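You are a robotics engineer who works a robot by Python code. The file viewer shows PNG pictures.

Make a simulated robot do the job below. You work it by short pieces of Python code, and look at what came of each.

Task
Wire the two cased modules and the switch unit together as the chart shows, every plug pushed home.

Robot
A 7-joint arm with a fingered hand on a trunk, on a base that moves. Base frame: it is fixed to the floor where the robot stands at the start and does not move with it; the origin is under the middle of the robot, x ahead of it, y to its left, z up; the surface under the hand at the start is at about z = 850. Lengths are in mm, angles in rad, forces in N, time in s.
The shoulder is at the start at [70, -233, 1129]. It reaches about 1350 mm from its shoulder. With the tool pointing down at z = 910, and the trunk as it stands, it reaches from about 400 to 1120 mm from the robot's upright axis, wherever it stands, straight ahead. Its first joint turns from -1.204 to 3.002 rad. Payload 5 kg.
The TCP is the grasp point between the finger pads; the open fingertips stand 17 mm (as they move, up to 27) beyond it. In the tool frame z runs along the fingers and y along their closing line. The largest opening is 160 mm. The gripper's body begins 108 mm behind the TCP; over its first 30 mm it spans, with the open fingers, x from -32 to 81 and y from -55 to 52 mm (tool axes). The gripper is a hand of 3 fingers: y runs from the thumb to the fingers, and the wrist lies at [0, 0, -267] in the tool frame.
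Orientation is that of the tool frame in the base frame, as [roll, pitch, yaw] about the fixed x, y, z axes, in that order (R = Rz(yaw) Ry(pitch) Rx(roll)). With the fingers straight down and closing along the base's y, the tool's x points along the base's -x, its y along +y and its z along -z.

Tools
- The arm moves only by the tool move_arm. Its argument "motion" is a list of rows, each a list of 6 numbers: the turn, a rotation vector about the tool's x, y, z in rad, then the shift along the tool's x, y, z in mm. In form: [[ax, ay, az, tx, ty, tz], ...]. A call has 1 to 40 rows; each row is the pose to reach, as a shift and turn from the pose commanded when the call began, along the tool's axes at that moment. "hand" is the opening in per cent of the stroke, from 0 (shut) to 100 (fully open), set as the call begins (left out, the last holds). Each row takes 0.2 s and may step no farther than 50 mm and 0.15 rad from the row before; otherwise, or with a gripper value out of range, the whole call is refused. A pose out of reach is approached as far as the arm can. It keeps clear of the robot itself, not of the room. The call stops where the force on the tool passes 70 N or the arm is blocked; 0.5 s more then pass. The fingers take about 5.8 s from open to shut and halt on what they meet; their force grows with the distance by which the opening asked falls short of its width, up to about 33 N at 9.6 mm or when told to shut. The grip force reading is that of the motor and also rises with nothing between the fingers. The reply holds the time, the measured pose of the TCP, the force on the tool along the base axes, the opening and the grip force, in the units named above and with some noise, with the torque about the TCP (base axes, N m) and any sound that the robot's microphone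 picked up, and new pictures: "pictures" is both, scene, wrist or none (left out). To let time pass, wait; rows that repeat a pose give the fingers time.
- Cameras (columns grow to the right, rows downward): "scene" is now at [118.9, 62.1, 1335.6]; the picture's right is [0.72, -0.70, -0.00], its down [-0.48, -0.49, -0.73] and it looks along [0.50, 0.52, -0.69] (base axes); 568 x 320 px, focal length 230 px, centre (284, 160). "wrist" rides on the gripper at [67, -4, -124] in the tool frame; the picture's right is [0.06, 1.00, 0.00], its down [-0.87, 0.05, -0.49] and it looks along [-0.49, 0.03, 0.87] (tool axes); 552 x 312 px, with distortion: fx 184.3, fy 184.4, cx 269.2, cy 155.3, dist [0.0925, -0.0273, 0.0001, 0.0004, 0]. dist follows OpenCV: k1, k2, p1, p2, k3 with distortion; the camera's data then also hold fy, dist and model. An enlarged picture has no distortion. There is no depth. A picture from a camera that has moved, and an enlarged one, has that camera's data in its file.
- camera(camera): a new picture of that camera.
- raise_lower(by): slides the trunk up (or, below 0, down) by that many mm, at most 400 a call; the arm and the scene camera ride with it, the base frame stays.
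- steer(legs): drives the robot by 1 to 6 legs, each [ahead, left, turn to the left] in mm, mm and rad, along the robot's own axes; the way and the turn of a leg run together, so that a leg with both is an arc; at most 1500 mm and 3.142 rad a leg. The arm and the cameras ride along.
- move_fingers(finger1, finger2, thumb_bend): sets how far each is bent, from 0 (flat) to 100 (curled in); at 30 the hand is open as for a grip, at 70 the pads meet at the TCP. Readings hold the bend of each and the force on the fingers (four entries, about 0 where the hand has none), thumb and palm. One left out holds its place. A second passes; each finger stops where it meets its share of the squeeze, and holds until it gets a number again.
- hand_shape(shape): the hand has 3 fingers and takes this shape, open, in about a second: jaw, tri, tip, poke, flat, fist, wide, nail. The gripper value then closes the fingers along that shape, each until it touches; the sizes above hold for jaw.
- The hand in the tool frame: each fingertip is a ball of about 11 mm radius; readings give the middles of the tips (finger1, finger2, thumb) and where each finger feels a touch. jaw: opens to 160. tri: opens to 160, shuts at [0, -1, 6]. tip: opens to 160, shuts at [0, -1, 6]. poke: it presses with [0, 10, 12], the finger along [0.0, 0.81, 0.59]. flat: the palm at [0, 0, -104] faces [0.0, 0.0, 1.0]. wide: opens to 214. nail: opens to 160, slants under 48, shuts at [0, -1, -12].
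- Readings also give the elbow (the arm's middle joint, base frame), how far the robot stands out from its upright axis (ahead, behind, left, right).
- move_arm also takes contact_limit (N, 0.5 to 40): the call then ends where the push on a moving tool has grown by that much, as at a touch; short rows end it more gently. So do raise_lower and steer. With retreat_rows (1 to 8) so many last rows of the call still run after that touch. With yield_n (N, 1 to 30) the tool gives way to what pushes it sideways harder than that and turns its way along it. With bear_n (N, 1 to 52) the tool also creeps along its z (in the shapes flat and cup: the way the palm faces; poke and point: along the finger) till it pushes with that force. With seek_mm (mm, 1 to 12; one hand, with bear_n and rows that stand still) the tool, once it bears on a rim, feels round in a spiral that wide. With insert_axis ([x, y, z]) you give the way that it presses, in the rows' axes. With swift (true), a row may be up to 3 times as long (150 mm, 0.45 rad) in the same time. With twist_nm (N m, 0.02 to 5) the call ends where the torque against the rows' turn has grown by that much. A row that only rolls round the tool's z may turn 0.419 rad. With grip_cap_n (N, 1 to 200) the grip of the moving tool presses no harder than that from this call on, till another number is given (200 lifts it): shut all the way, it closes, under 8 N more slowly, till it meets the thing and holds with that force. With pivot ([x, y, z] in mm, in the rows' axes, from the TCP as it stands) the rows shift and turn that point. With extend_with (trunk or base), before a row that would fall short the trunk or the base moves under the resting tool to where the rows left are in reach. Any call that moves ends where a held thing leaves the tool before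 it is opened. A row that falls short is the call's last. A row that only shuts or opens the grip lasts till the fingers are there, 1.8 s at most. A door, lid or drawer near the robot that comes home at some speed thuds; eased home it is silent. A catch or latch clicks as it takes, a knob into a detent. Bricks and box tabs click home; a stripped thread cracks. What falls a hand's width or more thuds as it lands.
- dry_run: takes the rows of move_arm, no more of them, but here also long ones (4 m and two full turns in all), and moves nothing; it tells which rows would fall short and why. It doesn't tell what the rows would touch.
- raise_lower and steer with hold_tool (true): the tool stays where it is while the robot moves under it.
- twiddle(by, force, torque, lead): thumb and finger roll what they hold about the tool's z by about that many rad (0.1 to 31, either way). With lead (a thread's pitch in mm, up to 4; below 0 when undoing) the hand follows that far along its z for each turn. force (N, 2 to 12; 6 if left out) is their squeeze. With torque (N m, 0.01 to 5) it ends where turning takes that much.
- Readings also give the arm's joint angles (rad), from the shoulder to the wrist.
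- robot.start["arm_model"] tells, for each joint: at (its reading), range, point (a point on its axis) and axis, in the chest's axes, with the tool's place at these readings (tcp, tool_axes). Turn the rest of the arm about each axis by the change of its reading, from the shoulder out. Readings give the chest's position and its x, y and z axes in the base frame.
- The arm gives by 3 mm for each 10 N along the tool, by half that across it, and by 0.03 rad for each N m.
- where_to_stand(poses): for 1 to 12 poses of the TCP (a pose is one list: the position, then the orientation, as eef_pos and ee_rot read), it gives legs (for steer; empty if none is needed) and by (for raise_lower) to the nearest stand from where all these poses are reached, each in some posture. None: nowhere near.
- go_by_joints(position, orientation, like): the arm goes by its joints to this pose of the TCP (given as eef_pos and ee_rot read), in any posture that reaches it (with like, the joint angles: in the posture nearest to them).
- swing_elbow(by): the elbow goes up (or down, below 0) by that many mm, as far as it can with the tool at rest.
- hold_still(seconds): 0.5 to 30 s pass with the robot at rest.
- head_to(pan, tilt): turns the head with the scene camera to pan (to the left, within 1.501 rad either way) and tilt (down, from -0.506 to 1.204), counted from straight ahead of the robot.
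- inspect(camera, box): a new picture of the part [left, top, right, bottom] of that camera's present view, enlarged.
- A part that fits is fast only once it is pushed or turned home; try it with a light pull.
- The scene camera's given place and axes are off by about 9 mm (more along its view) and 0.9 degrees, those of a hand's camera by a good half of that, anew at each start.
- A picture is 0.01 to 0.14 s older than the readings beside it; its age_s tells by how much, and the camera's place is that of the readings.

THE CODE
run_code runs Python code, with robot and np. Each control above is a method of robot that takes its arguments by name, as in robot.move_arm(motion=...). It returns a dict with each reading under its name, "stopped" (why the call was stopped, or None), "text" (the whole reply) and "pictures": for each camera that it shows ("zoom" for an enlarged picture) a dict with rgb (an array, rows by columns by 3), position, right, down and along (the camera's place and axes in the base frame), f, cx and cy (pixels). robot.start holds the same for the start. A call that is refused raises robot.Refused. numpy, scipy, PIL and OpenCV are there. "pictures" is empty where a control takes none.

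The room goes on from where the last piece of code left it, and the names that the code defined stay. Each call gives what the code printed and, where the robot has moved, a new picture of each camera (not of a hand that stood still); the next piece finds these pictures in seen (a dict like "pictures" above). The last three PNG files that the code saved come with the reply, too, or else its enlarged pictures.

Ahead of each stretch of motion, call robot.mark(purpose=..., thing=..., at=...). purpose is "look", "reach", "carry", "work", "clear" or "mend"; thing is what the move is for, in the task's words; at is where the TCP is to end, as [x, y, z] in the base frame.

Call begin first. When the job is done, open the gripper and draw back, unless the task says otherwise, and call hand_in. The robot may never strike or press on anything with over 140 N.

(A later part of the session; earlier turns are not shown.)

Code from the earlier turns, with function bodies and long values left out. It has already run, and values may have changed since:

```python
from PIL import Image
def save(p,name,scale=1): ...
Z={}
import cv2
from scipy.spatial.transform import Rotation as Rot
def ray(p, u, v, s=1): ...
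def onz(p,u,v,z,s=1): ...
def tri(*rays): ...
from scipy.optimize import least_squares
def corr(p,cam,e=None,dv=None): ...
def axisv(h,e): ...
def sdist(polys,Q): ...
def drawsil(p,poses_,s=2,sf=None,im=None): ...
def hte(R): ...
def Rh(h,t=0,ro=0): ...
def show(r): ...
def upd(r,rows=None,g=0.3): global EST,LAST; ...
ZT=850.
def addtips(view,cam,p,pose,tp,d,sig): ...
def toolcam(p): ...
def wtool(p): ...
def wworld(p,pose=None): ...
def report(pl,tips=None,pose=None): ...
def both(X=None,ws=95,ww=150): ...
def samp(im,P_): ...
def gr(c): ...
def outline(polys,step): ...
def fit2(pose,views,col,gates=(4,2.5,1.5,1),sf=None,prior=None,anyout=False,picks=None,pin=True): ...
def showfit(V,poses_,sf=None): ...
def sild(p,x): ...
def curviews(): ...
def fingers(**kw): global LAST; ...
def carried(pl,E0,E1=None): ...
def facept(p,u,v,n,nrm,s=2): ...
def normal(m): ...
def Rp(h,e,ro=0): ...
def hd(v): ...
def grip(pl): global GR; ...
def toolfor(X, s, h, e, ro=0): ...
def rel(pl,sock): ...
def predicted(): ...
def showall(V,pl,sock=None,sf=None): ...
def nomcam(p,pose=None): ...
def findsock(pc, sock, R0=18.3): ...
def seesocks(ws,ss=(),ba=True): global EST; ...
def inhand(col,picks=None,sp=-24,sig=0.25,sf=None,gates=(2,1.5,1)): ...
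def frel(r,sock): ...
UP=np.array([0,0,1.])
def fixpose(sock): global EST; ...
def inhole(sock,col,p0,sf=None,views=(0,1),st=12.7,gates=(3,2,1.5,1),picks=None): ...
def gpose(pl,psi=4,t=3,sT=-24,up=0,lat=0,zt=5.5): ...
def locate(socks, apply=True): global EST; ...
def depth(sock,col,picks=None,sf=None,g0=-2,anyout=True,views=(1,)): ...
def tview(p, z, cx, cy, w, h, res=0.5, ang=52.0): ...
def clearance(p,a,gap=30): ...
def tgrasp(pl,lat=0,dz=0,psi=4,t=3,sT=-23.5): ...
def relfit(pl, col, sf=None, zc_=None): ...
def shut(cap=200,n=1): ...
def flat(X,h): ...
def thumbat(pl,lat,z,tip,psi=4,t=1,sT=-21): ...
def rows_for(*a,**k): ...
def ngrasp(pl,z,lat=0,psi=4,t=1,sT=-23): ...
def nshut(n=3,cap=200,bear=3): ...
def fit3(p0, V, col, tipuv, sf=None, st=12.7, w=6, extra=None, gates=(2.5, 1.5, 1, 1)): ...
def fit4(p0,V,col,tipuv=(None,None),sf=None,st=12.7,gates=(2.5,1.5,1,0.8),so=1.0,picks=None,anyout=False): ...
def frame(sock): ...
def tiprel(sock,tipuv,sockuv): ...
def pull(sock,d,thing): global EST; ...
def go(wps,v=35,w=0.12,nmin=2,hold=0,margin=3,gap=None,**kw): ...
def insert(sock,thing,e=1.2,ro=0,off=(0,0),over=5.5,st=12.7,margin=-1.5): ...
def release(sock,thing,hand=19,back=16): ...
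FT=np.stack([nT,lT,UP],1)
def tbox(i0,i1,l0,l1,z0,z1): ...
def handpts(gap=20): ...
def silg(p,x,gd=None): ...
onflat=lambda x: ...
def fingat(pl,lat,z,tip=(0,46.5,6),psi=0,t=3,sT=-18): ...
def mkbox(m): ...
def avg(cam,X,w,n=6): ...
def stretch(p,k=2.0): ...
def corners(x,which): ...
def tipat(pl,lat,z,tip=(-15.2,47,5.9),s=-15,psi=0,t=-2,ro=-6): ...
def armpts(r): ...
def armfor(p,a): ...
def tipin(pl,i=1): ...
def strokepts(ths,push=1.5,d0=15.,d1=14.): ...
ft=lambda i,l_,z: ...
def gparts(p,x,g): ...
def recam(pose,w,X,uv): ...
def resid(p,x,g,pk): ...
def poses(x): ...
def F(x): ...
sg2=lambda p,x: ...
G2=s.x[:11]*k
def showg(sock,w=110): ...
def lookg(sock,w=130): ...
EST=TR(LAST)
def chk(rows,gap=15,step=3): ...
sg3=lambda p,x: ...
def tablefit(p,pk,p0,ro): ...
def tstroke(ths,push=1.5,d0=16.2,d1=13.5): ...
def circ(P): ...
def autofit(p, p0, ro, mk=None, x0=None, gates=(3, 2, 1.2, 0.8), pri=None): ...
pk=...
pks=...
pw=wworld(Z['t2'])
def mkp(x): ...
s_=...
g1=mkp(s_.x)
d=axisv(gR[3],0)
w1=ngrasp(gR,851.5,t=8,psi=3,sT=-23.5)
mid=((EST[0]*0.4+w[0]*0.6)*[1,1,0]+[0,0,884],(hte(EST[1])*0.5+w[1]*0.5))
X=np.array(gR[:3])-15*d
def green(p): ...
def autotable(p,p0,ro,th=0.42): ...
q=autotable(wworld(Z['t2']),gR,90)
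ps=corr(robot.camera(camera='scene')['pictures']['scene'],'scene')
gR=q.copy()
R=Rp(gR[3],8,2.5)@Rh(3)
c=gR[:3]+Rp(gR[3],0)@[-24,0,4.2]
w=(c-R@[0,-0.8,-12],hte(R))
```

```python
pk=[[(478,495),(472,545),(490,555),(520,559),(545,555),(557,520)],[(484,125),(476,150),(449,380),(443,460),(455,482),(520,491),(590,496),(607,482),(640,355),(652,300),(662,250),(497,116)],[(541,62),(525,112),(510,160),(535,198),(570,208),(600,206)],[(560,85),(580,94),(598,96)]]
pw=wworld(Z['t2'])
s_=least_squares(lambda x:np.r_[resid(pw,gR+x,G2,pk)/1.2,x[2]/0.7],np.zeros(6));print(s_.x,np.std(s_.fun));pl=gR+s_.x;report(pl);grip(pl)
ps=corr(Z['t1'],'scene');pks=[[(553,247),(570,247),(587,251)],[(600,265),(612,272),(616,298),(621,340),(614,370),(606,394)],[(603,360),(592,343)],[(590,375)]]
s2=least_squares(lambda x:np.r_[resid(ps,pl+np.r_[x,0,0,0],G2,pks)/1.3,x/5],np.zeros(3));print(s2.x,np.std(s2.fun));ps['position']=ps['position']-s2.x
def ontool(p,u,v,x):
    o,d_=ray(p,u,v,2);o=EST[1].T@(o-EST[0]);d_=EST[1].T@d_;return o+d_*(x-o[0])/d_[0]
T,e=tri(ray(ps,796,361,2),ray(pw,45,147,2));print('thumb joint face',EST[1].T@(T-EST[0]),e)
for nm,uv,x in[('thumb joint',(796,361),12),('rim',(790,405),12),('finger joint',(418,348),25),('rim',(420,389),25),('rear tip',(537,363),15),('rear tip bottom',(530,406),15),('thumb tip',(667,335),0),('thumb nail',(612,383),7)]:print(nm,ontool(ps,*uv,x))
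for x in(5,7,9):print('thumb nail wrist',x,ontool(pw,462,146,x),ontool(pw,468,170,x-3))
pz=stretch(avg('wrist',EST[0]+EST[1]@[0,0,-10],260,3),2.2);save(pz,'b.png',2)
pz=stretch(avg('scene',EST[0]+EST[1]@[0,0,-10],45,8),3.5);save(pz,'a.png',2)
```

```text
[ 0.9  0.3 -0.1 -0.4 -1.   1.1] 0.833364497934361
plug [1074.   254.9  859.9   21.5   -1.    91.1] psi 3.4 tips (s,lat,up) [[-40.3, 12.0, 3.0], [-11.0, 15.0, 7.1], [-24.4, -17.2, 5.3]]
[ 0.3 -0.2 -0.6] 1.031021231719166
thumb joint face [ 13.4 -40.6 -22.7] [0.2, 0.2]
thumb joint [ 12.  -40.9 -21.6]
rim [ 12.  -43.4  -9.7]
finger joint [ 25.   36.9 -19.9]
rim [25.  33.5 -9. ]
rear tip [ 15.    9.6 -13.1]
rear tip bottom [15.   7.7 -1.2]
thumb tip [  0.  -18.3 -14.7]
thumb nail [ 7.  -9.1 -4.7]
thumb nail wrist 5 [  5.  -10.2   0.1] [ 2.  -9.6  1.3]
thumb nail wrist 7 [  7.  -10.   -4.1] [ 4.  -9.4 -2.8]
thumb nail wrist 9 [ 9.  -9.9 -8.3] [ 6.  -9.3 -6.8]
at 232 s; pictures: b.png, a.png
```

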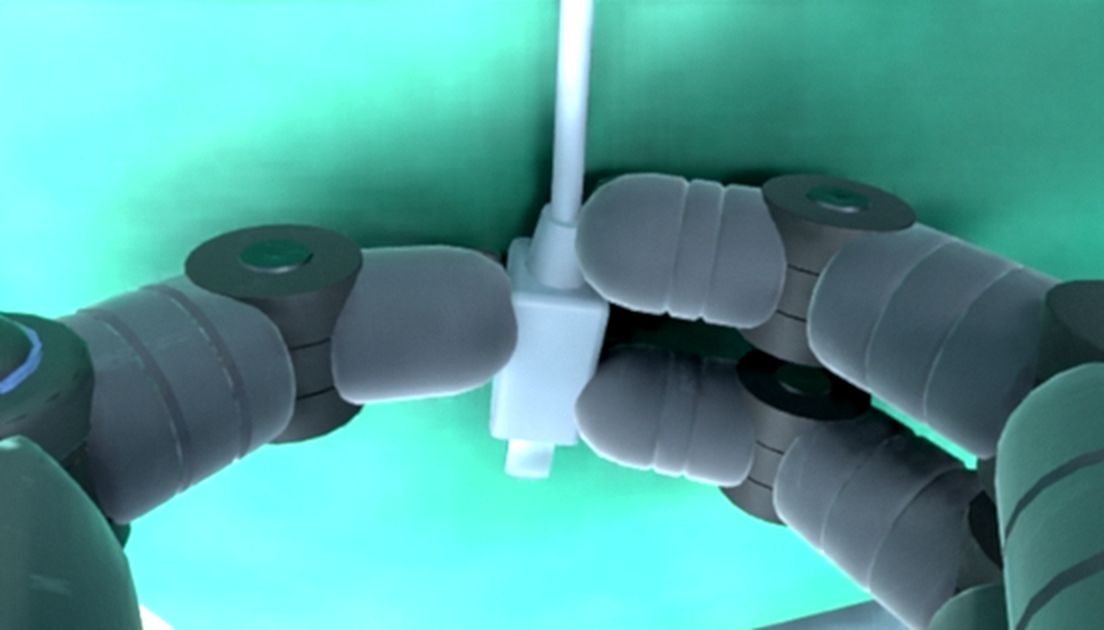

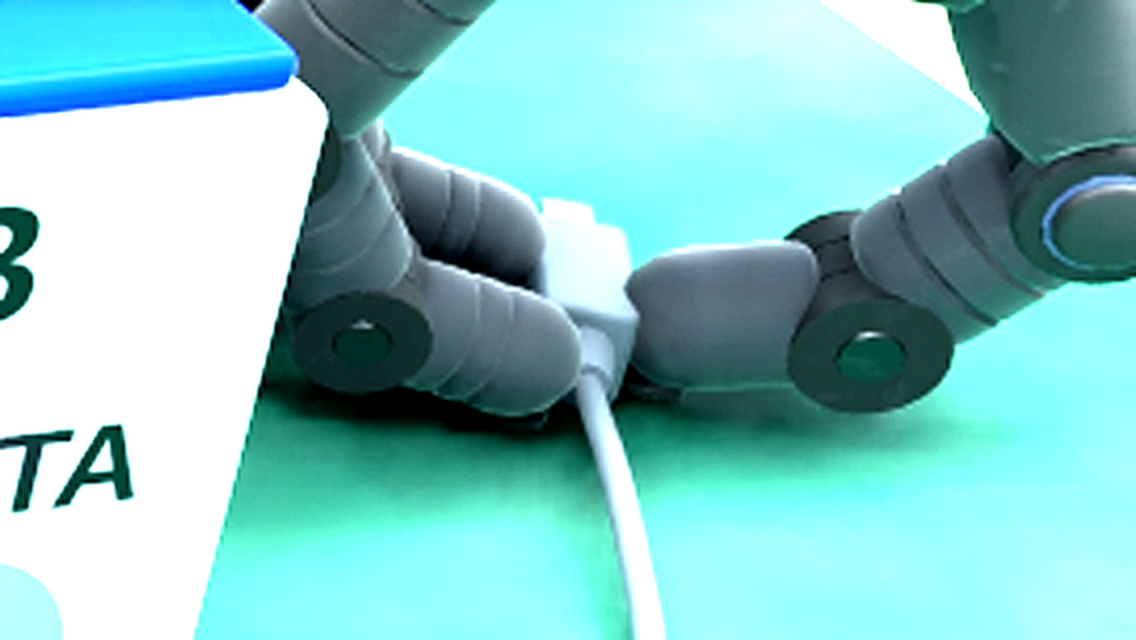

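```python
print('table edge',[(onz(ps,u,v,850)@FT).round()[:2].tolist() for u,v in[(710,62),(1136,352)]])
d=axisv(pl[3],0);l=np.array([-d[1],d[0],0]);ZE=851.
def tilted(lat,back,h,th,e,lift=0):
    t=np.radians(th);X=pl[:3]+lat*l-back*d;X[2]=ZE+8.5*np.cos(t)+7.5*np.sin(t)+0.5+lift
    return np.r_[X,h,-e,90-th]
tf=lambda y:toolfor(y[:3],0,*y[3:])
for lat,back,h in[(-30,5,17),(-45,8,15),(-55,15,14)]:
    y=tilted(lat,back,h,20,5.5);w=tf(y);A,qq=armfor(*w)
    print((y[:3]@FT).round(),w,'wrist',(A[4]@FT).round(),(A[5]@FT).round(),qq.round(2).tolist(),clearance(*w,gap=25))
    R=Rh(*w[1]);print([round((w[0]+R@np.array(v))[2]-ZE-r_,1) for v,r_ in[((15,12.3,-12.9),10),((25,37,-20),11),((-5,38,-20),11),((21,8,-1.5),0)]])
    print(robot.dry_run(motion=rows_for([w,(w[0]+25*l+10*UP,w[1])],start=EST))['text'][:200])
```

```text
table edge [[892.0, -967.0], [650.0, -942.0]]
[ 835. -721.  862.] (array([1058.2,  216.6,  856.6]), array([ 23.4,   1.7, -18.7])) wrist [ 854. -564. 1176.] [ 848. -630. 1109.] [1.88, 0.14, -2.4, 0.78, -1.41, 0.48, 0.62] {'shelf': (np.float64(51.9), [0.0, 0.0, -210.0]), 'wall': (np.float64(53.2), [0.0, 0.0, -267.0])}
[np.float64(3.4), np.float64(0.9), np.float64(1.5), np.float64(3.8)]
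every row is in reach
fingertips at the last pose, as now bent (base frame): [[1029.0, 248.0, 874.0], [1056.0, 261.0, 874.0], [1054.0, 228.0, 885.0]]
[ 825. -733.  862.] (array([1060.6,  202.3,  856.6]), array([ 21.4,   1.7, -18.7])) wrist [ 848. -576. 1176.] [ 841. -642. 1109.] [1.88, 0.16, -2.4, 0.79, -1.42, 0.48, 0.64] {}
[np.float64(3.4), np.float64(0.9), np.float64(1.5), np.float64(3.8)]
every row is in reach
fingertips at the last pose, as now bent (base frame): [[1032.0, 234.0, 874.0], [1059.0, 247.0, 874.0], [1056.0, 214.0, 886.0]]
[ 814. -738.  862.] (array([1057.7,  190.8,  856.6]), array([ 20.4,   1.7, -18.7])) wrist [ 839. -583. 1177.] [ 832. -647. 1109.] [1.89, 0.18, -2.39, 0.83, -1.42, 0.46, 0.66] {}
[np.float64(3.4), np.float64(0.9), np.float64(1.5), np.float64(3.8)]
every row is in reach
fingertips at the last pose, as now bent (base frame): [[1029.0, 223.0, 874.0], [1057.0, 235.0, 874.0], [1052.0, 202.0, 885.0]]
at 232 s; pictures: scene, wrist
```

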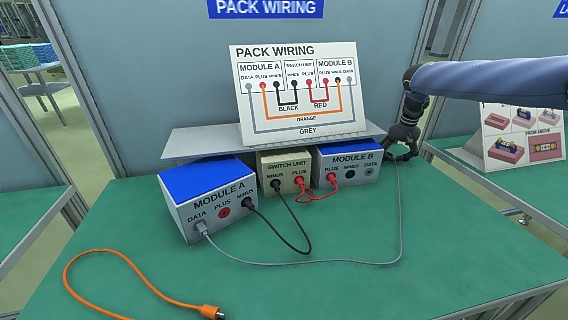

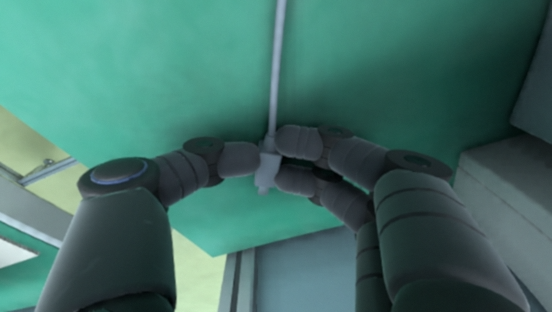

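```python
y=tilted(-65,12,12,20,5.5);W=[tf(tilted(-4,1,21,1,1,10)),tf(tilted(-50,9,14,12,4,24)),tf(tilted(-72,13,12,20,5.5,12)),tf(y)]
chk(rows_for(W,v=12,w=0.07,start=EST))
robot.mark(purpose='mend',thing='stand the second grey plug tilted on its edge',at=W[-1][0].tolist())
r=go(W,v=11,w=0.07,hold=1)
print(predicted())
Z['t2']=stretch(avg('wrist',EST[0]+EST[1]@[-6,0,-10],140,3),1.5);save(Z['t2'],'b.png',2)
Z['t1']=stretch(avg('scene',EST[0]+EST[1]@[-6,0,-10],60,4),2.0);save(Z['t1'],'a.png',2)
```

```text
[ 829. -692.  867.] wrist [ 783. -622. 1212.] [1.92, 0.36, -2.21, 1.02, -1.22, 0.43, 0.73] {}
[ 809. -715.  878.] wrist [ 803. -614. 1217.] [1.93, 0.29, -2.28, 0.94, -1.32, 0.45, 0.73] {}
[ 789. -738.  872.] wrist [ 835. -599. 1193.] [1.9, 0.19, -2.39, 0.81, -1.43, 0.48, 0.66] {}
[ 792. -734.  857.] wrist [ 841. -593. 1176.] [1.88, 0.18, -2.4, 0.79, -1.43, 0.48, 0.66] {}
least clearance (99,)
time_s: 235.5 | eef_pos: [1065.3, 181.6, 857.2] | force: [0.4, 0.5, 0.9] | ft_torque: [0.03, 0.01, 0.0] | finger_gap: 7.9 | grasp_force: 33.0 | bend: [74.0, 73.0, 58.0] | finger forces: [13.7, 14.8, 0.0, 0.0, 28.1, 0.0] | fingertips: [[15.2, 11.0, -13.5], [-15.0, 13.5, -12.2], [0.4, -17.8, -13.9]] | touch: [[15.0, 4.2, -10.9], [-13.9, 5.4, -10.7], [-2.2, -9.1, -10.8]] | joint angles: [1.881, 0.183, -2.398, 0.799, -1.429, 0.473, 0.663] | joints allow a turn about the tool's z of: [2.269, -3.665] | hte [ 18.6   1.9 -18.6] | stopped None
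[1087.   189.5  862.3   12.1   -5.4   70. ]
at 236 s; pictures: scene, wrist, b.png, a.png
```

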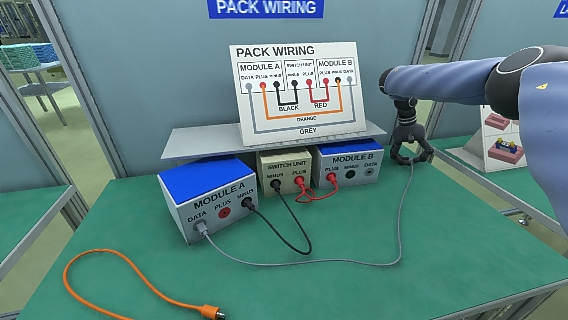

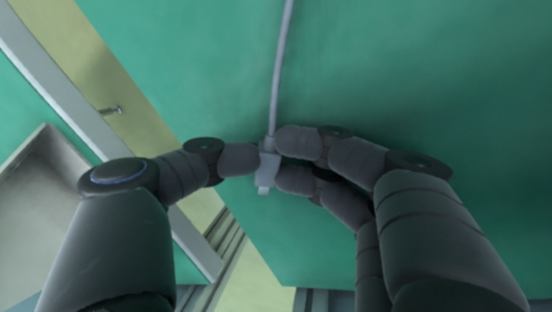

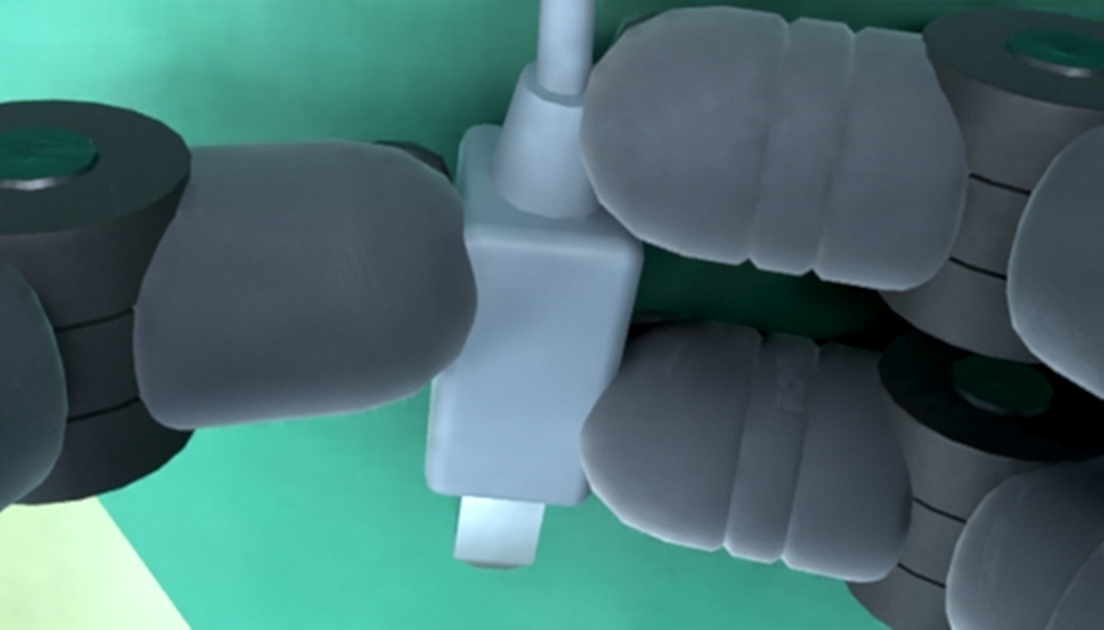

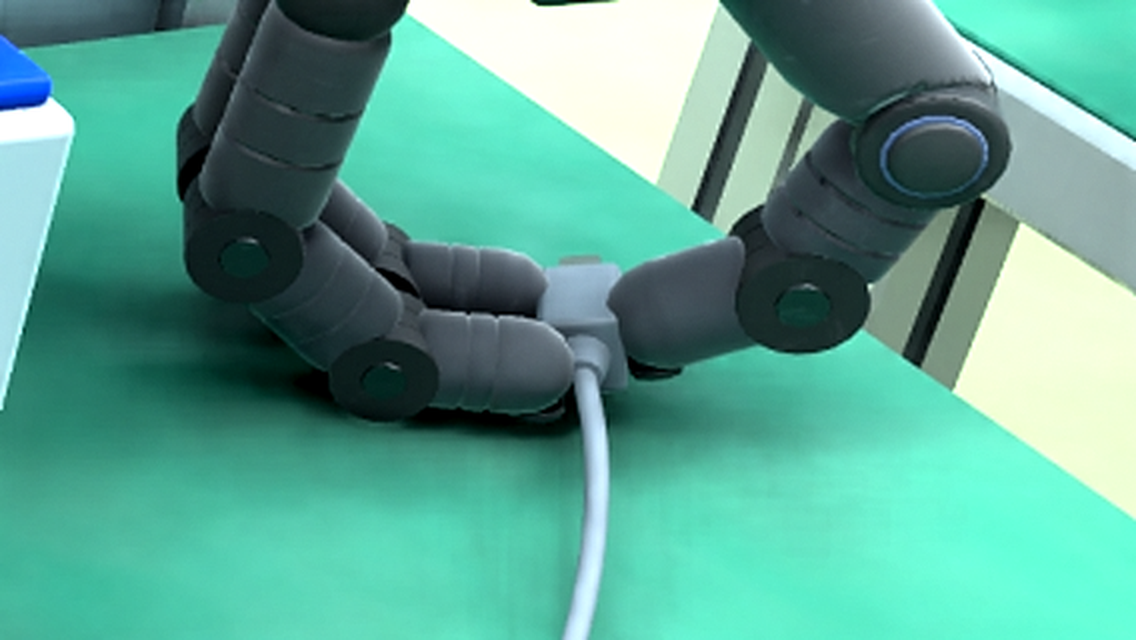

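```python
y=predicted();d=axisv(y[3],0);l=np.array([-d[1],d[0],0]);a0=hte(EST[1]);T0=EST[0]+EST[1]@[0.4,-17.8,-13.9]
seq=[(-18.6,24.6,-20.4,17),(-17.6,25.4,-22.9,16.2),(-16.1,26.3,-25.5,15.5),(-14.3,27.4,-27,15.3),(-12.3,28.5,-27,15.2),(-10,29.6,-27,15.1),(-7,30.7,-27,15),(-4,31.3,-27,15),(-1.5,31.5,-27,15)]
rows=[]
for x,z,ty,ro in seq:
    R=Rh(a0[0],a0[1],-ro);p=T0+(x+18.8)*l+(z-24.4)*UP-R@[0.4,ty,-13.9]
    rows.append(np.r_[Rot.from_matrix(EST[1].T@R).as_rotvec(),EST[1].T@(p-EST[0])].tolist())
chk(rows,30,4);assert 'every row is in reach' in robot.dry_run(motion=rows)['text']
robot.mark(purpose='mend',thing='push the second grey plug over onto its broad side',at=p.tolist())
r=upd(robot.move_arm(motion=rows,hand=19),rows)
Z['t2']=stretch(avg('wrist',EST[0]+EST[1]@[-6,0,0],140,3),1.5);save(Z['t2'],'b.png',2)
Z['t1']=stretch(avg('scene',EST[0]+EST[1]@[-6,0,-10],60,4),2.0);save(Z['t1'],'a.png',2)
```

```text
[ 794. -732.  857.] wrist [ 838. -598. 1180.] [1.88, 0.19, -2.38, 0.8, -1.42, 0.48, 0.67] {}
[ 802. -721.  859.] wrist [ 840. -595. 1186.] [1.88, 0.19, -2.37, 0.8, -1.42, 0.5, 0.67] {}
[ 809. -713.  862.] wrist [ 846. -586. 1189.] [1.88, 0.17, -2.37, 0.78, -1.42, 0.51, 0.67] {}
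time_s: 237.8 | eef_pos: [1058.1, 209.0, 862.2] | force: [-0.2, 0.1, 0.8] | ft_torque: [0.01, 0.0, -0.01] | finger_gap: 30.9 | grasp_force: 0.1 | bend: [67.0, 67.0, 53.0] | finger forces: [0.1, 0.1, 0.0, 0.1, 0.0, 0.1] | fingertips: [[15.0, 25.7, -12.0], [-14.5, 26.1, -13.4], [0.1, -26.9, -13.6]] | joint angles: [1.876, 0.171, -2.367, 0.77, -1.428, 0.506, 0.658] | joints allow a turn about the tool's z of: [2.269, -3.665] | hte [ 18.5   1.8 -15.4] | stopped None
at 238 s; pictures: scene, wrist, b.png, a.png
```

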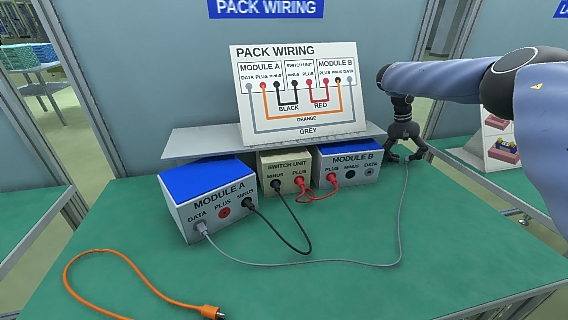

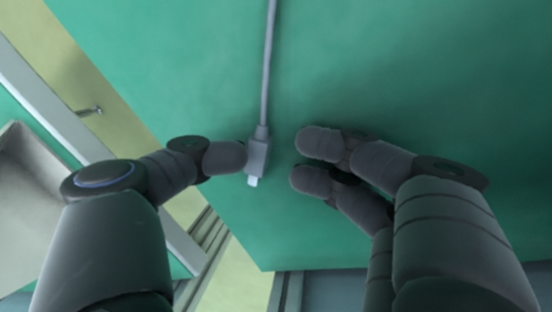

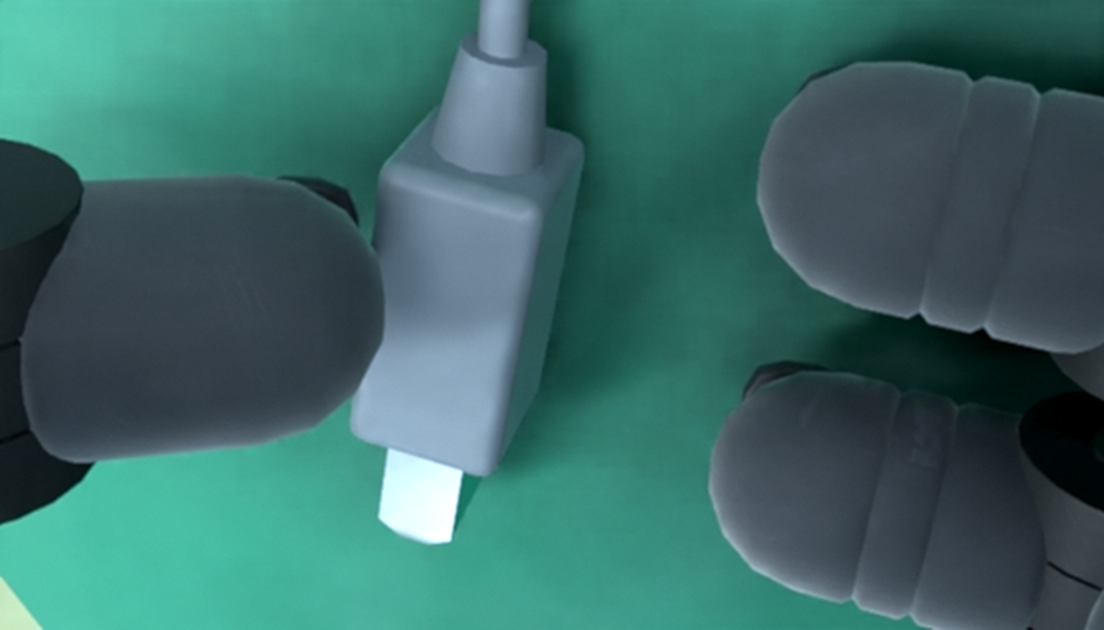

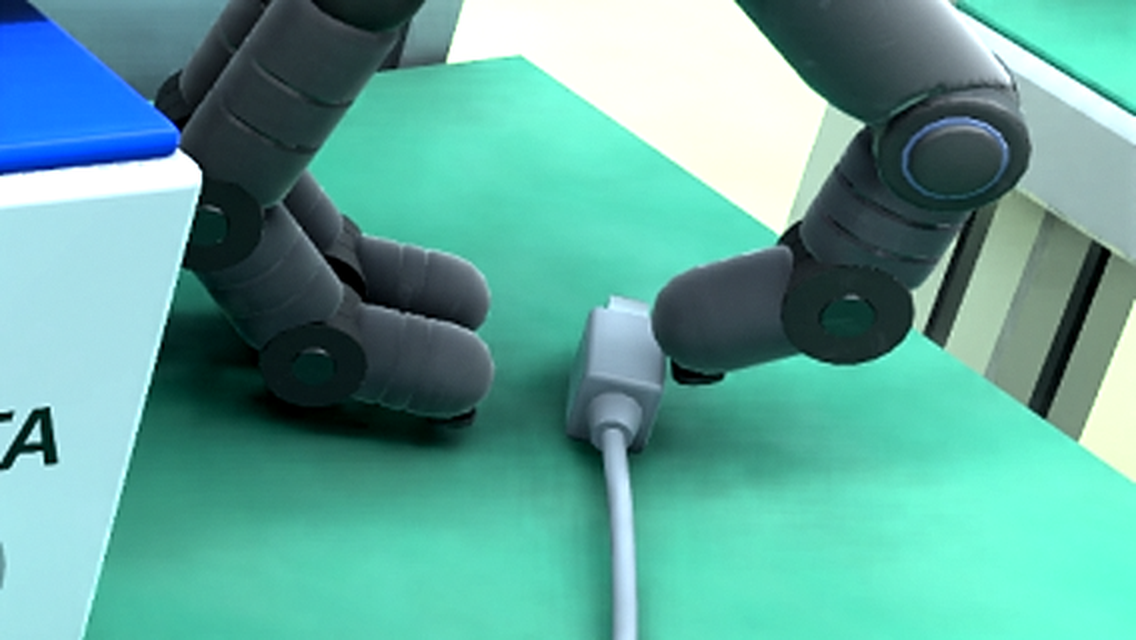

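```python
y0=np.r_[y[:3]+22*l,12,0,90];y0[2]=859.5
pk=[[(387,455),(378,515),(395,532),(420,543),(445,543),(472,490)],[(432,113),(405,143),(380,172),(374,235),(352,420),(365,443),(420,460),(482,476),(500,462),(540,392),(562,270),(584,155),(570,133),(550,127)],[(462,45),(448,92),(436,135),(547,62),(546,110),(544,155),(455,167),(490,176),(520,174)],[(482,54),(500,60),(522,61)]]
pw=wworld(Z['t2']);gR=autotable(pw,tablefit(pw,pk,y0,90),90)
R=Rp(gR[3],8,4)@Rh(3);c=gR[:3]+Rp(gR[3],0)@[-24,0,4.0];w=(c-R@[0,-0.8,-12],hte(R));print(w)
a0=hte(EST[1]);c0=EST[0]+EST[1]@[0,-0.8,-12];am=0.25*a0+0.75*w[1];mid=((c+[0,0,14])-Rh(*am)@[0,-0.8,-12],am)
print((c0-gR[:3])@Rp(gR[3],0))
robot.mark(purpose='mend',thing='pinch the second grey plug again',at=w[0].tolist())
r=go([mid,w],v=5,w=0.07,contact_limit=5)
r=shut()
Z['t2']=stretch(avg('wrist',EST[0]+EST[1]@[-6,0,-10],140,3),1.5);save(Z['t2'],'b.png',2)
```

```text
[1083.   205.6   12.2    0.9] 1.3986651674365413
pts 241 rms 0.15
plug [1082.7  205.5  860.5   12.3    0.    90. ] psi 6.2 tips (s,lat,up) [[-41.7, 35.1, 6.2], [-12.5, 39.0, 8.4], [-22.0, -13.4, 21.9]]
(array([1060.5,  202.4,  852.7]), array([15.3,  8.2,  3.6]))
[-24.3  11.2  13.6]
least clearance (99,)
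time_s: 240.3 | eef_pos: [1061.1, 201.8, 850.2] | force: [0.1, 0.4, 0.7] | ft_torque: [-0.02, 0.01, -0.03] | finger_gap: 30.9 | grasp_force: 0.1 | bend: [67.0, 67.0, 53.0] | finger forces: [0.1, 0.0, 0.0, 0.0, 0.7, 0.1] | fingertips: [[15.0, 25.7, -12.0], [-14.5, 26.1, -13.4], [0.1, -26.9, -13.6]] | touch: [-, -, [6.6, -27.4, -1.7]] | joint angles: [1.908, 0.464, -2.154, 1.087, -1.173, 0.389, 0.866] | joints allow a turn about the tool's z of: [2.269, -4.014] | hte [15.5  8.2  3.4] | stopped None
time_s: 242.6 | eef_pos: [1060.5, 203.7, 852.5] | force: [-0.6, -0.1, 0.4] | mean force: [0.0, 0.24, 0.19] | ft_torque: [-0.01, 0.02, 0.03] | finger_gap: 7.5 | grasp_force: 32.3 | bend: [74.0, 73.0, 58.0] | finger forces: [13.1, 15.9, 0.0, 0.1, 29.5, 0.1] | fingertips: [[14.2, 12.2, -13.0], [-15.1, 14.2, -12.1], [0.2, -17.3, -13.2]] | touch: [[15.0, 4.2, -11.9], [-13.4, 5.9, -10.9], [-2.3, -9.3, -11.0]] | joint angles: [1.906, 0.464, -2.154, 1.084, -1.173, 0.389, 0.864] | joints allow a turn about the tool's z of: [2.269, -4.014] | hte [15.5  8.2  3.4] | stopped None
at 243 s; pictures: scene, wrist, b.png
```

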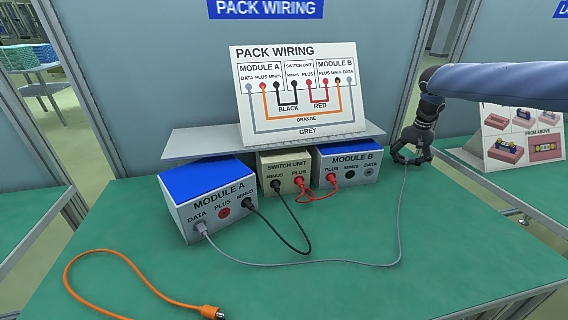

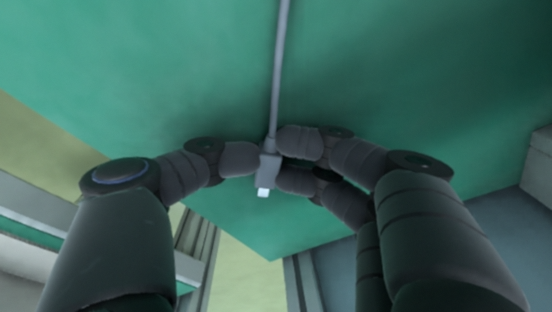

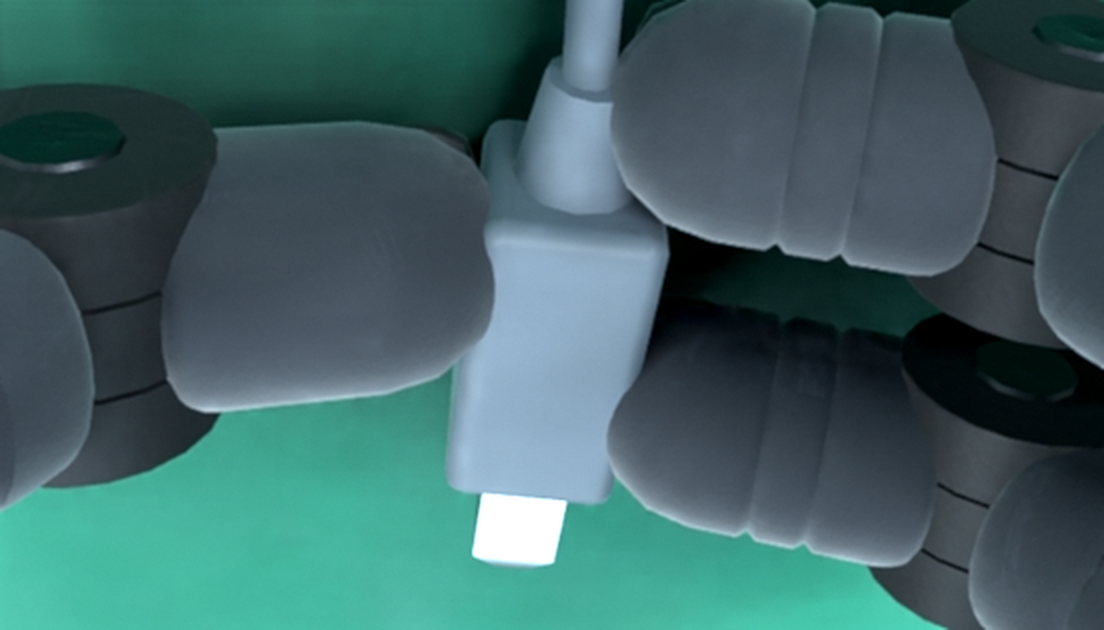

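```python
pk=[[(480,500),(472,552),(490,563),(520,567),(548,566),(566,505)],[(487,132),(482,160),(452,385),(446,470),(458,490),(520,496),(595,503),(612,488),(646,350),(657,300),(669,255),(502,120)],[(549,66),(533,115),(518,162),(543,202),(578,213),(608,211)],[(567,91),(587,100),(605,102)]]
pw=wworld(Z['t2'])
s_=least_squares(lambda x:np.r_[resid(pw,gR+x,G2,pk)/1.2,x[2]/0.7],np.zeros(6));print(s_.x,np.std(s_.fun));pl=gR+s_.x;report(pl);grip(pl)
d=axisv(pl[3],0);l=np.array([-d[1],d[0],0]);ZE=pl[2]-9
W=[tf(tilted(0.5,0,pl[3],7,1.5,1.2)),tf(tilted(1,0,pl[3],14,3,1.2)),tf(tilted(1,0,pl[3],20,4,-0.2))]
w=W[-1];R=Rh(*w[1]);cl=[round(float((w[0]+R@np.array(v))[2]-ZE-r_),1) for v,r_ in[((15,12.3,-12.9),10),((25,37,-20),11),((-5,38,-20),11),((21,8,-1.5),0)]];print(w,cl)
chk(rows_for(W,v=8,w=0.06,start=EST));assert (armfor(*w)[0][4]@FT)[1]<-570 and min(cl)>-1.5
robot.mark(purpose='mend',thing='stand the second grey plug tilted on its edge',at=W[-1][0].tolist())
r=go(W,v=8,w=0.06)
Z['t2']=stretch(avg('wrist',EST[0]+EST[1]@[-6,0,-10],140,3),1.5);save(Z['t2'],'b.png',2)
Z['t1']=stretch(avg('scene',EST[0]+EST[1]@[-6,0,-10],60,4),2.0);save(Z['t1'],'a.png',2)
```

```text
[ 1.5  0.8  0.2 -0.6 -0.1  2.8] 0.8990232847758222
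plug [1084.2  206.3  860.7   11.8   -0.1   92.8] psi 3.7 tips (s,lat,up) [[-40.6, 11.6, 2.9], [-11.6, 15.5, 6.4], [-24.6, -16.9, 3.4]]
(array([1060.6,  200.2,  855.8]), array([ 18.3,   2.2, -19. ])) [1.7, -1.0, -0.1, 2.1]
[ 805. -720.  853.] wrist [ 750. -664. 1199.] [1.91, 0.45, -2.17, 1.07, -1.19, 0.39, 0.86] {}
[ 804. -720.  854.] wrist [ 783. -634. 1198.] [1.91, 0.36, -2.23, 0.99, -1.27, 0.41, 0.82] {}
[ 804. -720.  856.] wrist [ 825. -600. 1188.] [1.89, 0.24, -2.33, 0.87, -1.37, 0.45, 0.74] {}
[ 803. -721.  856.] wrist [ 852. -577. 1174.] [1.87, 0.15, -2.4, 0.77, -1.44, 0.48, 0.67] {'wall': 59.1}
least clearance (59.1, 'wall', 9, [0.0, 0.0, -267.0])
time_s: 245.4 | eef_pos: [1059.9, 199.8, 855.4] | force: [1.6, 0.5, 4.0] | ft_torque: [0.13, 0.1, -0.07] | finger_gap: 7.4 | grasp_force: 32.5 | bend: [74.0, 73.0, 58.0] | finger forces: [18.2, 15.8, 0.0, 0.0, 30.2, 0.0] | fingertips: [[14.2, 12.2, -13.0], [-15.1, 14.2, -12.1], [0.2, -17.3, -13.2]] | touch: [[14.7, 4.5, -11.3], [-14.0, 5.5, -11.3], [-1.1, -9.0, -11.1]] | joint angles: [1.869, 0.159, -2.384, 0.773, -1.44, 0.466, 0.674] | joints allow a turn about the tool's z of: [2.269, -3.665] | hte [ 18.3   2.5 -18.8] | stopped None
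at 245 s; pictures: scene, wrist, b.png, a.png
```

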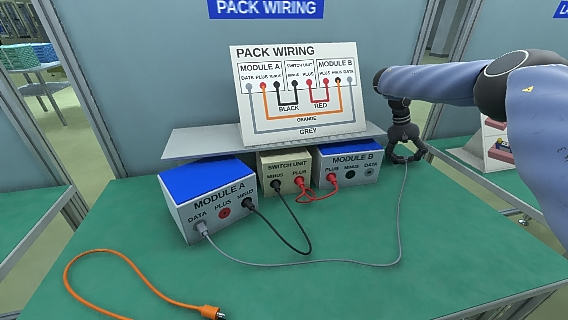

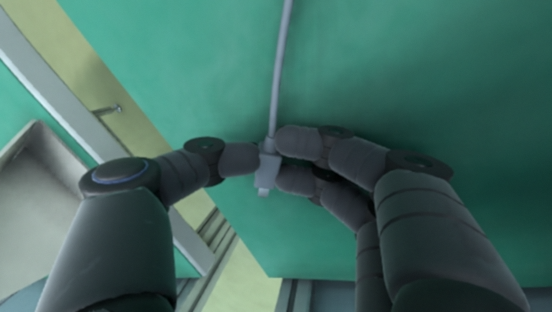

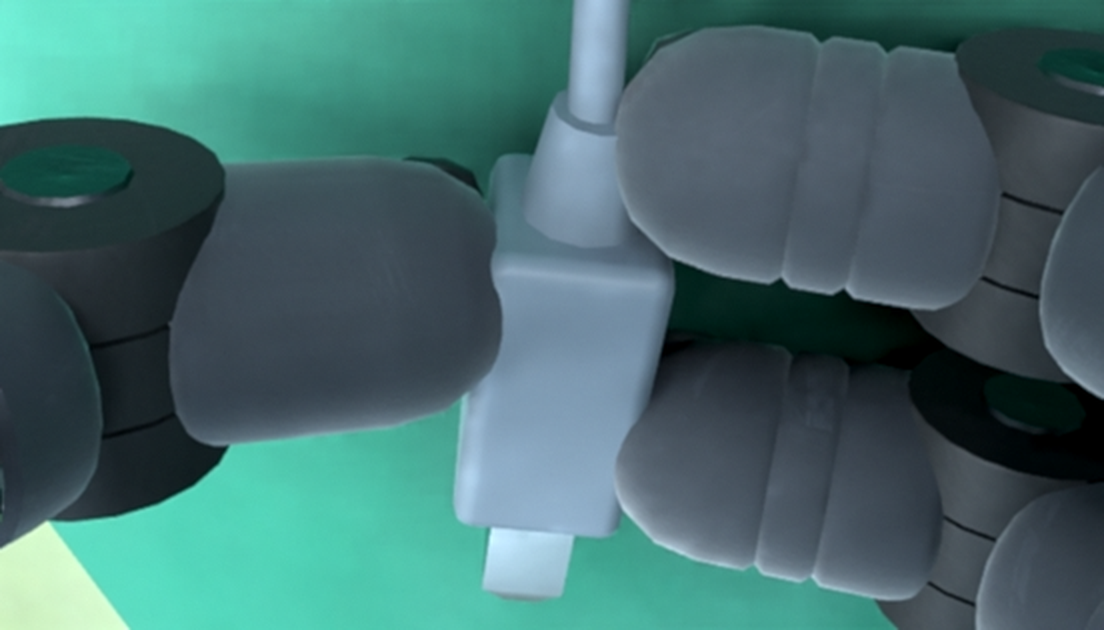

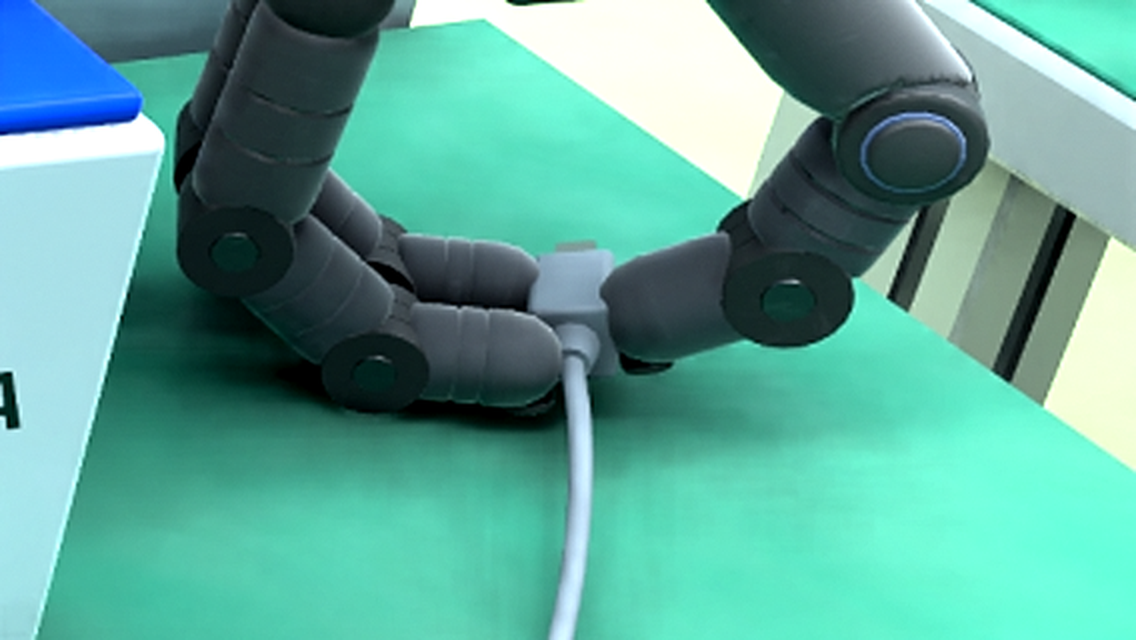

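```python
y=predicted();a0=hte(EST[1]);tt=np.array([0.2,-18,-13.6]);T0=EST[0]+EST[1]@tt
rows=[]
for x,z,dr in[(0,0,0),(0,0,0.2),(1,0,1.2),(2.2,0,2.4)]:
    R=Rh(a0[0],a0[1],a0[2]+dr);p=T0+x*l+z*UP-R@tt
    rows.append(np.r_[Rot.from_matrix(EST[1].T@R).as_rotvec(),EST[1].T@(p-EST[0])].tolist())
robot.mark(purpose='mend',thing='push the second grey plug over onto its broad side',at=(p+15*l+6*UP).tolist())
r=upd(robot.move_arm(motion=rows,hand=10),rows)
Z['t2']=stretch(avg('wrist',EST[0]+EST[1]@[-6,0,-10],140,3),1.5);save(Z['t2'],'b.png',2)
Z['t1']=stretch(avg('scene',EST[0]+EST[1]@[-6,0,-10],60,4),2.0);save(Z['t1'],'a.png',2)
```

```text
time_s: 247.7 | eef_pos: [1058.8, 204.1, 857.6] | force: [-0.3, -0.8, 1.4] | ft_torque: [0.09, 0.08, 0.03] | finger_gap: 17.1 | grasp_force: 0.0 | bend: [71.0, 71.0, 57.0] | finger forces: [1.7, 0.0, 0.0, 0.1, 0.3, 0.0] | fingertips: [[14.2, 19.9, -11.1], [-15.0, 18.5, -12.3], [0.4, -20.0, -14.0]] | touch: [[15.7, 48.4, -7.9], -, -] | joint angles: [1.873, 0.178, -2.36, 0.785, -1.426, 0.473, 0.679] | joints allow a turn about the tool's z of: [2.269, -3.665] | hte [ 18.2   2.4 -16.4] | stopped None
at 248 s; pictures: scene, wrist, b.png, a.png
```

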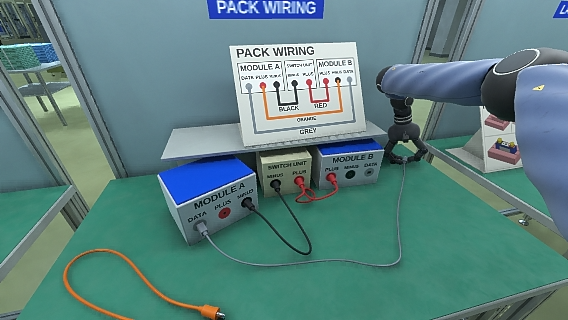

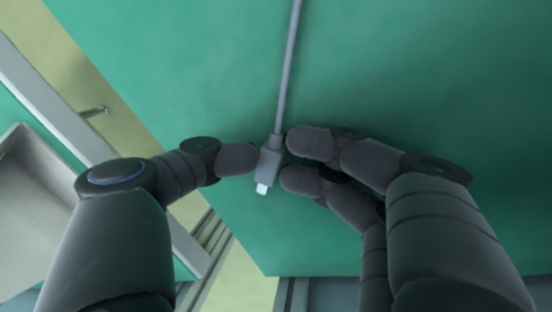

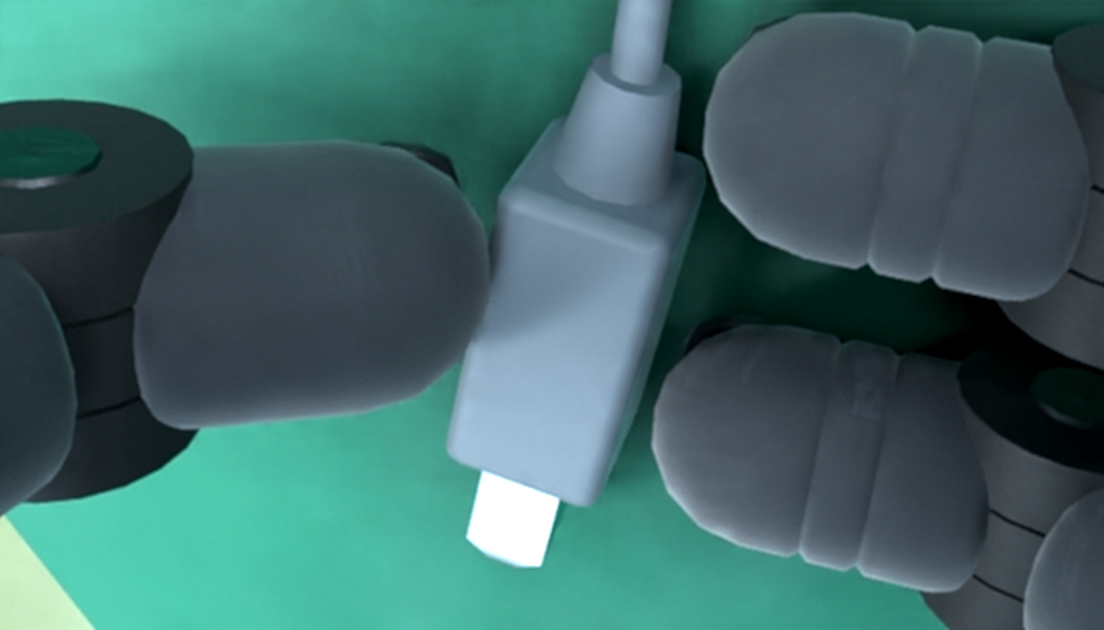

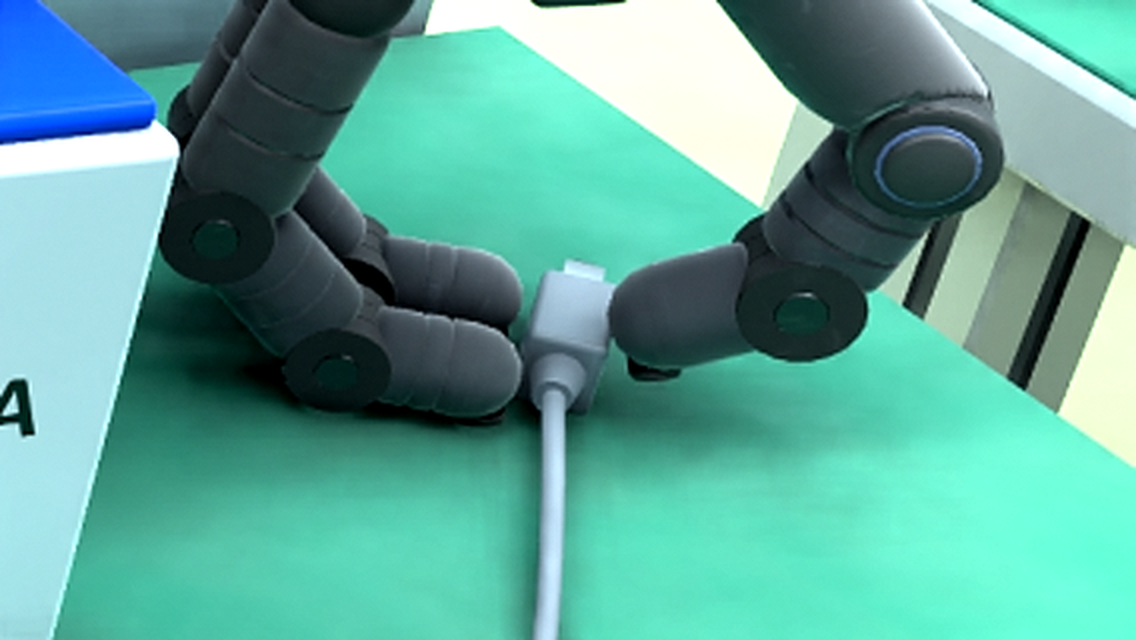

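```python
pk=[[(482,475),(467,535),(487,555),(515,566),(540,565),(560,510)],[(552,124),(528,157),(500,196),(463,365),(447,445),(458,464),(520,484),(580,505),(600,492),(636,415),(668,300),(705,178),(692,158)],[(593,67),(573,110),(555,158),(680,88),(676,135),(671,182),(575,190),(610,204),(645,203)],[(613,78),(630,86),(652,86)]]
pw=wworld(Z['t2'])
s_=least_squares(lambda x:np.r_[resid(pw,mkp(x),G2,pk)/1.2,(x[4]-1.5)/0.7],[1083,207,7,90,1.5]);print(s_.x,np.std(s_.fun))
gR=mkp(s_.x);report(gR);gR[5]=90
kw=dict(tip=(-15.2,46.8,5.9),s=-18,ro=-2,t=0,psi=2)
w=tipat(gR,24,876,**kw)
W=[(EST[0]*0.8+w[0]*0.2+[0,0,17],0.6*hte(EST[1])+0.4*w[1]),(w[0]+[0,0,5],w[1]),w]
chk(rows_for(W,v=7,w=0.06,start=EST),72)
robot.mark(purpose='mend',thing='roll the second grey plug onto its broad side',at=w[0].tolist())
r=go(W,v=7,w=0.06,gap=72,hand=45)
d=axisv(gR[3],0);l=np.array([-d[1],d[0],0])
Z['t2']=stretch(avg('wrist',gR[:3]-15*d,130,3),1.4)
q=autotable(wworld(Z['t2']),gR,90)
Image.fromarray(drawsil(wworld(Z['t2']),[q],sf=sg2)).save('a.png')
```

```text
[1083.   209.7    9.2   89.2    0.9] 1.6047423458080903
plug [1083.   209.7  860.     9.2    0.    89.2] psi 9.0 tips (s,lat,up) [[-42.0, 17.1, 1.0], [-13.1, 20.7, 3.8], [-23.1, -17.8, 15.7]]
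[ 805. -718.  860.] wrist [ 844. -588. 1186.] [1.87, 0.18, -2.36, 0.78, -1.43, 0.48, 0.67] {}
[ 802. -719.  875.] wrist [ 836. -607. 1207.] [1.89, 0.21, -2.33, 0.77, -1.43, 0.52, 0.67] {}
[ 790. -726.  887.] wrist [ 803. -655. 1229.] [1.91, 0.31, -2.25, 0.83, -1.41, 0.56, 0.72] {}
[ 786. -728.  884.] wrist [ 792. -668. 1228.] [1.91, 0.34, -2.23, 0.85, -1.4, 0.56, 0.75] {}
least clearance (99,)
time_s: 250.9 | eef_pos: [1055.2, 182.8, 883.2] | force: [-0.1, 0.0, -0.8] | ft_torque: [0.02, -0.02, -0.03] | finger_gap: 72.4 | grasp_force: 0.1 | bend: [52.0, 52.0, 52.0] | finger forces: [0.0, 0.0, 0.0, 0.0, 0.1, 0.1] | fingertips: [[14.7, 48.0, 7.1], [-14.3, 46.6, 7.4], [-0.4, -47.8, 4.6]] | joint angles: [1.923, 0.326, -2.281, 0.871, -1.358, 0.6, 0.773] | joints allow a turn about the tool's z of: [2.269, -3.84] | hte [11.3 -0.1 -2.2] | stopped None
pts 277 rms 0.19
plug [1082.8  209.8  862.1    9.7    0.    90. ] psi 1.6 tips (s,lat,up) [[-47.7, 24.7, 12.6], [-18.6, 24.0, 12.3], [-29.9, -70.5, 18.5]]
at 251 s; pictures: scene, wrist, a.png
```

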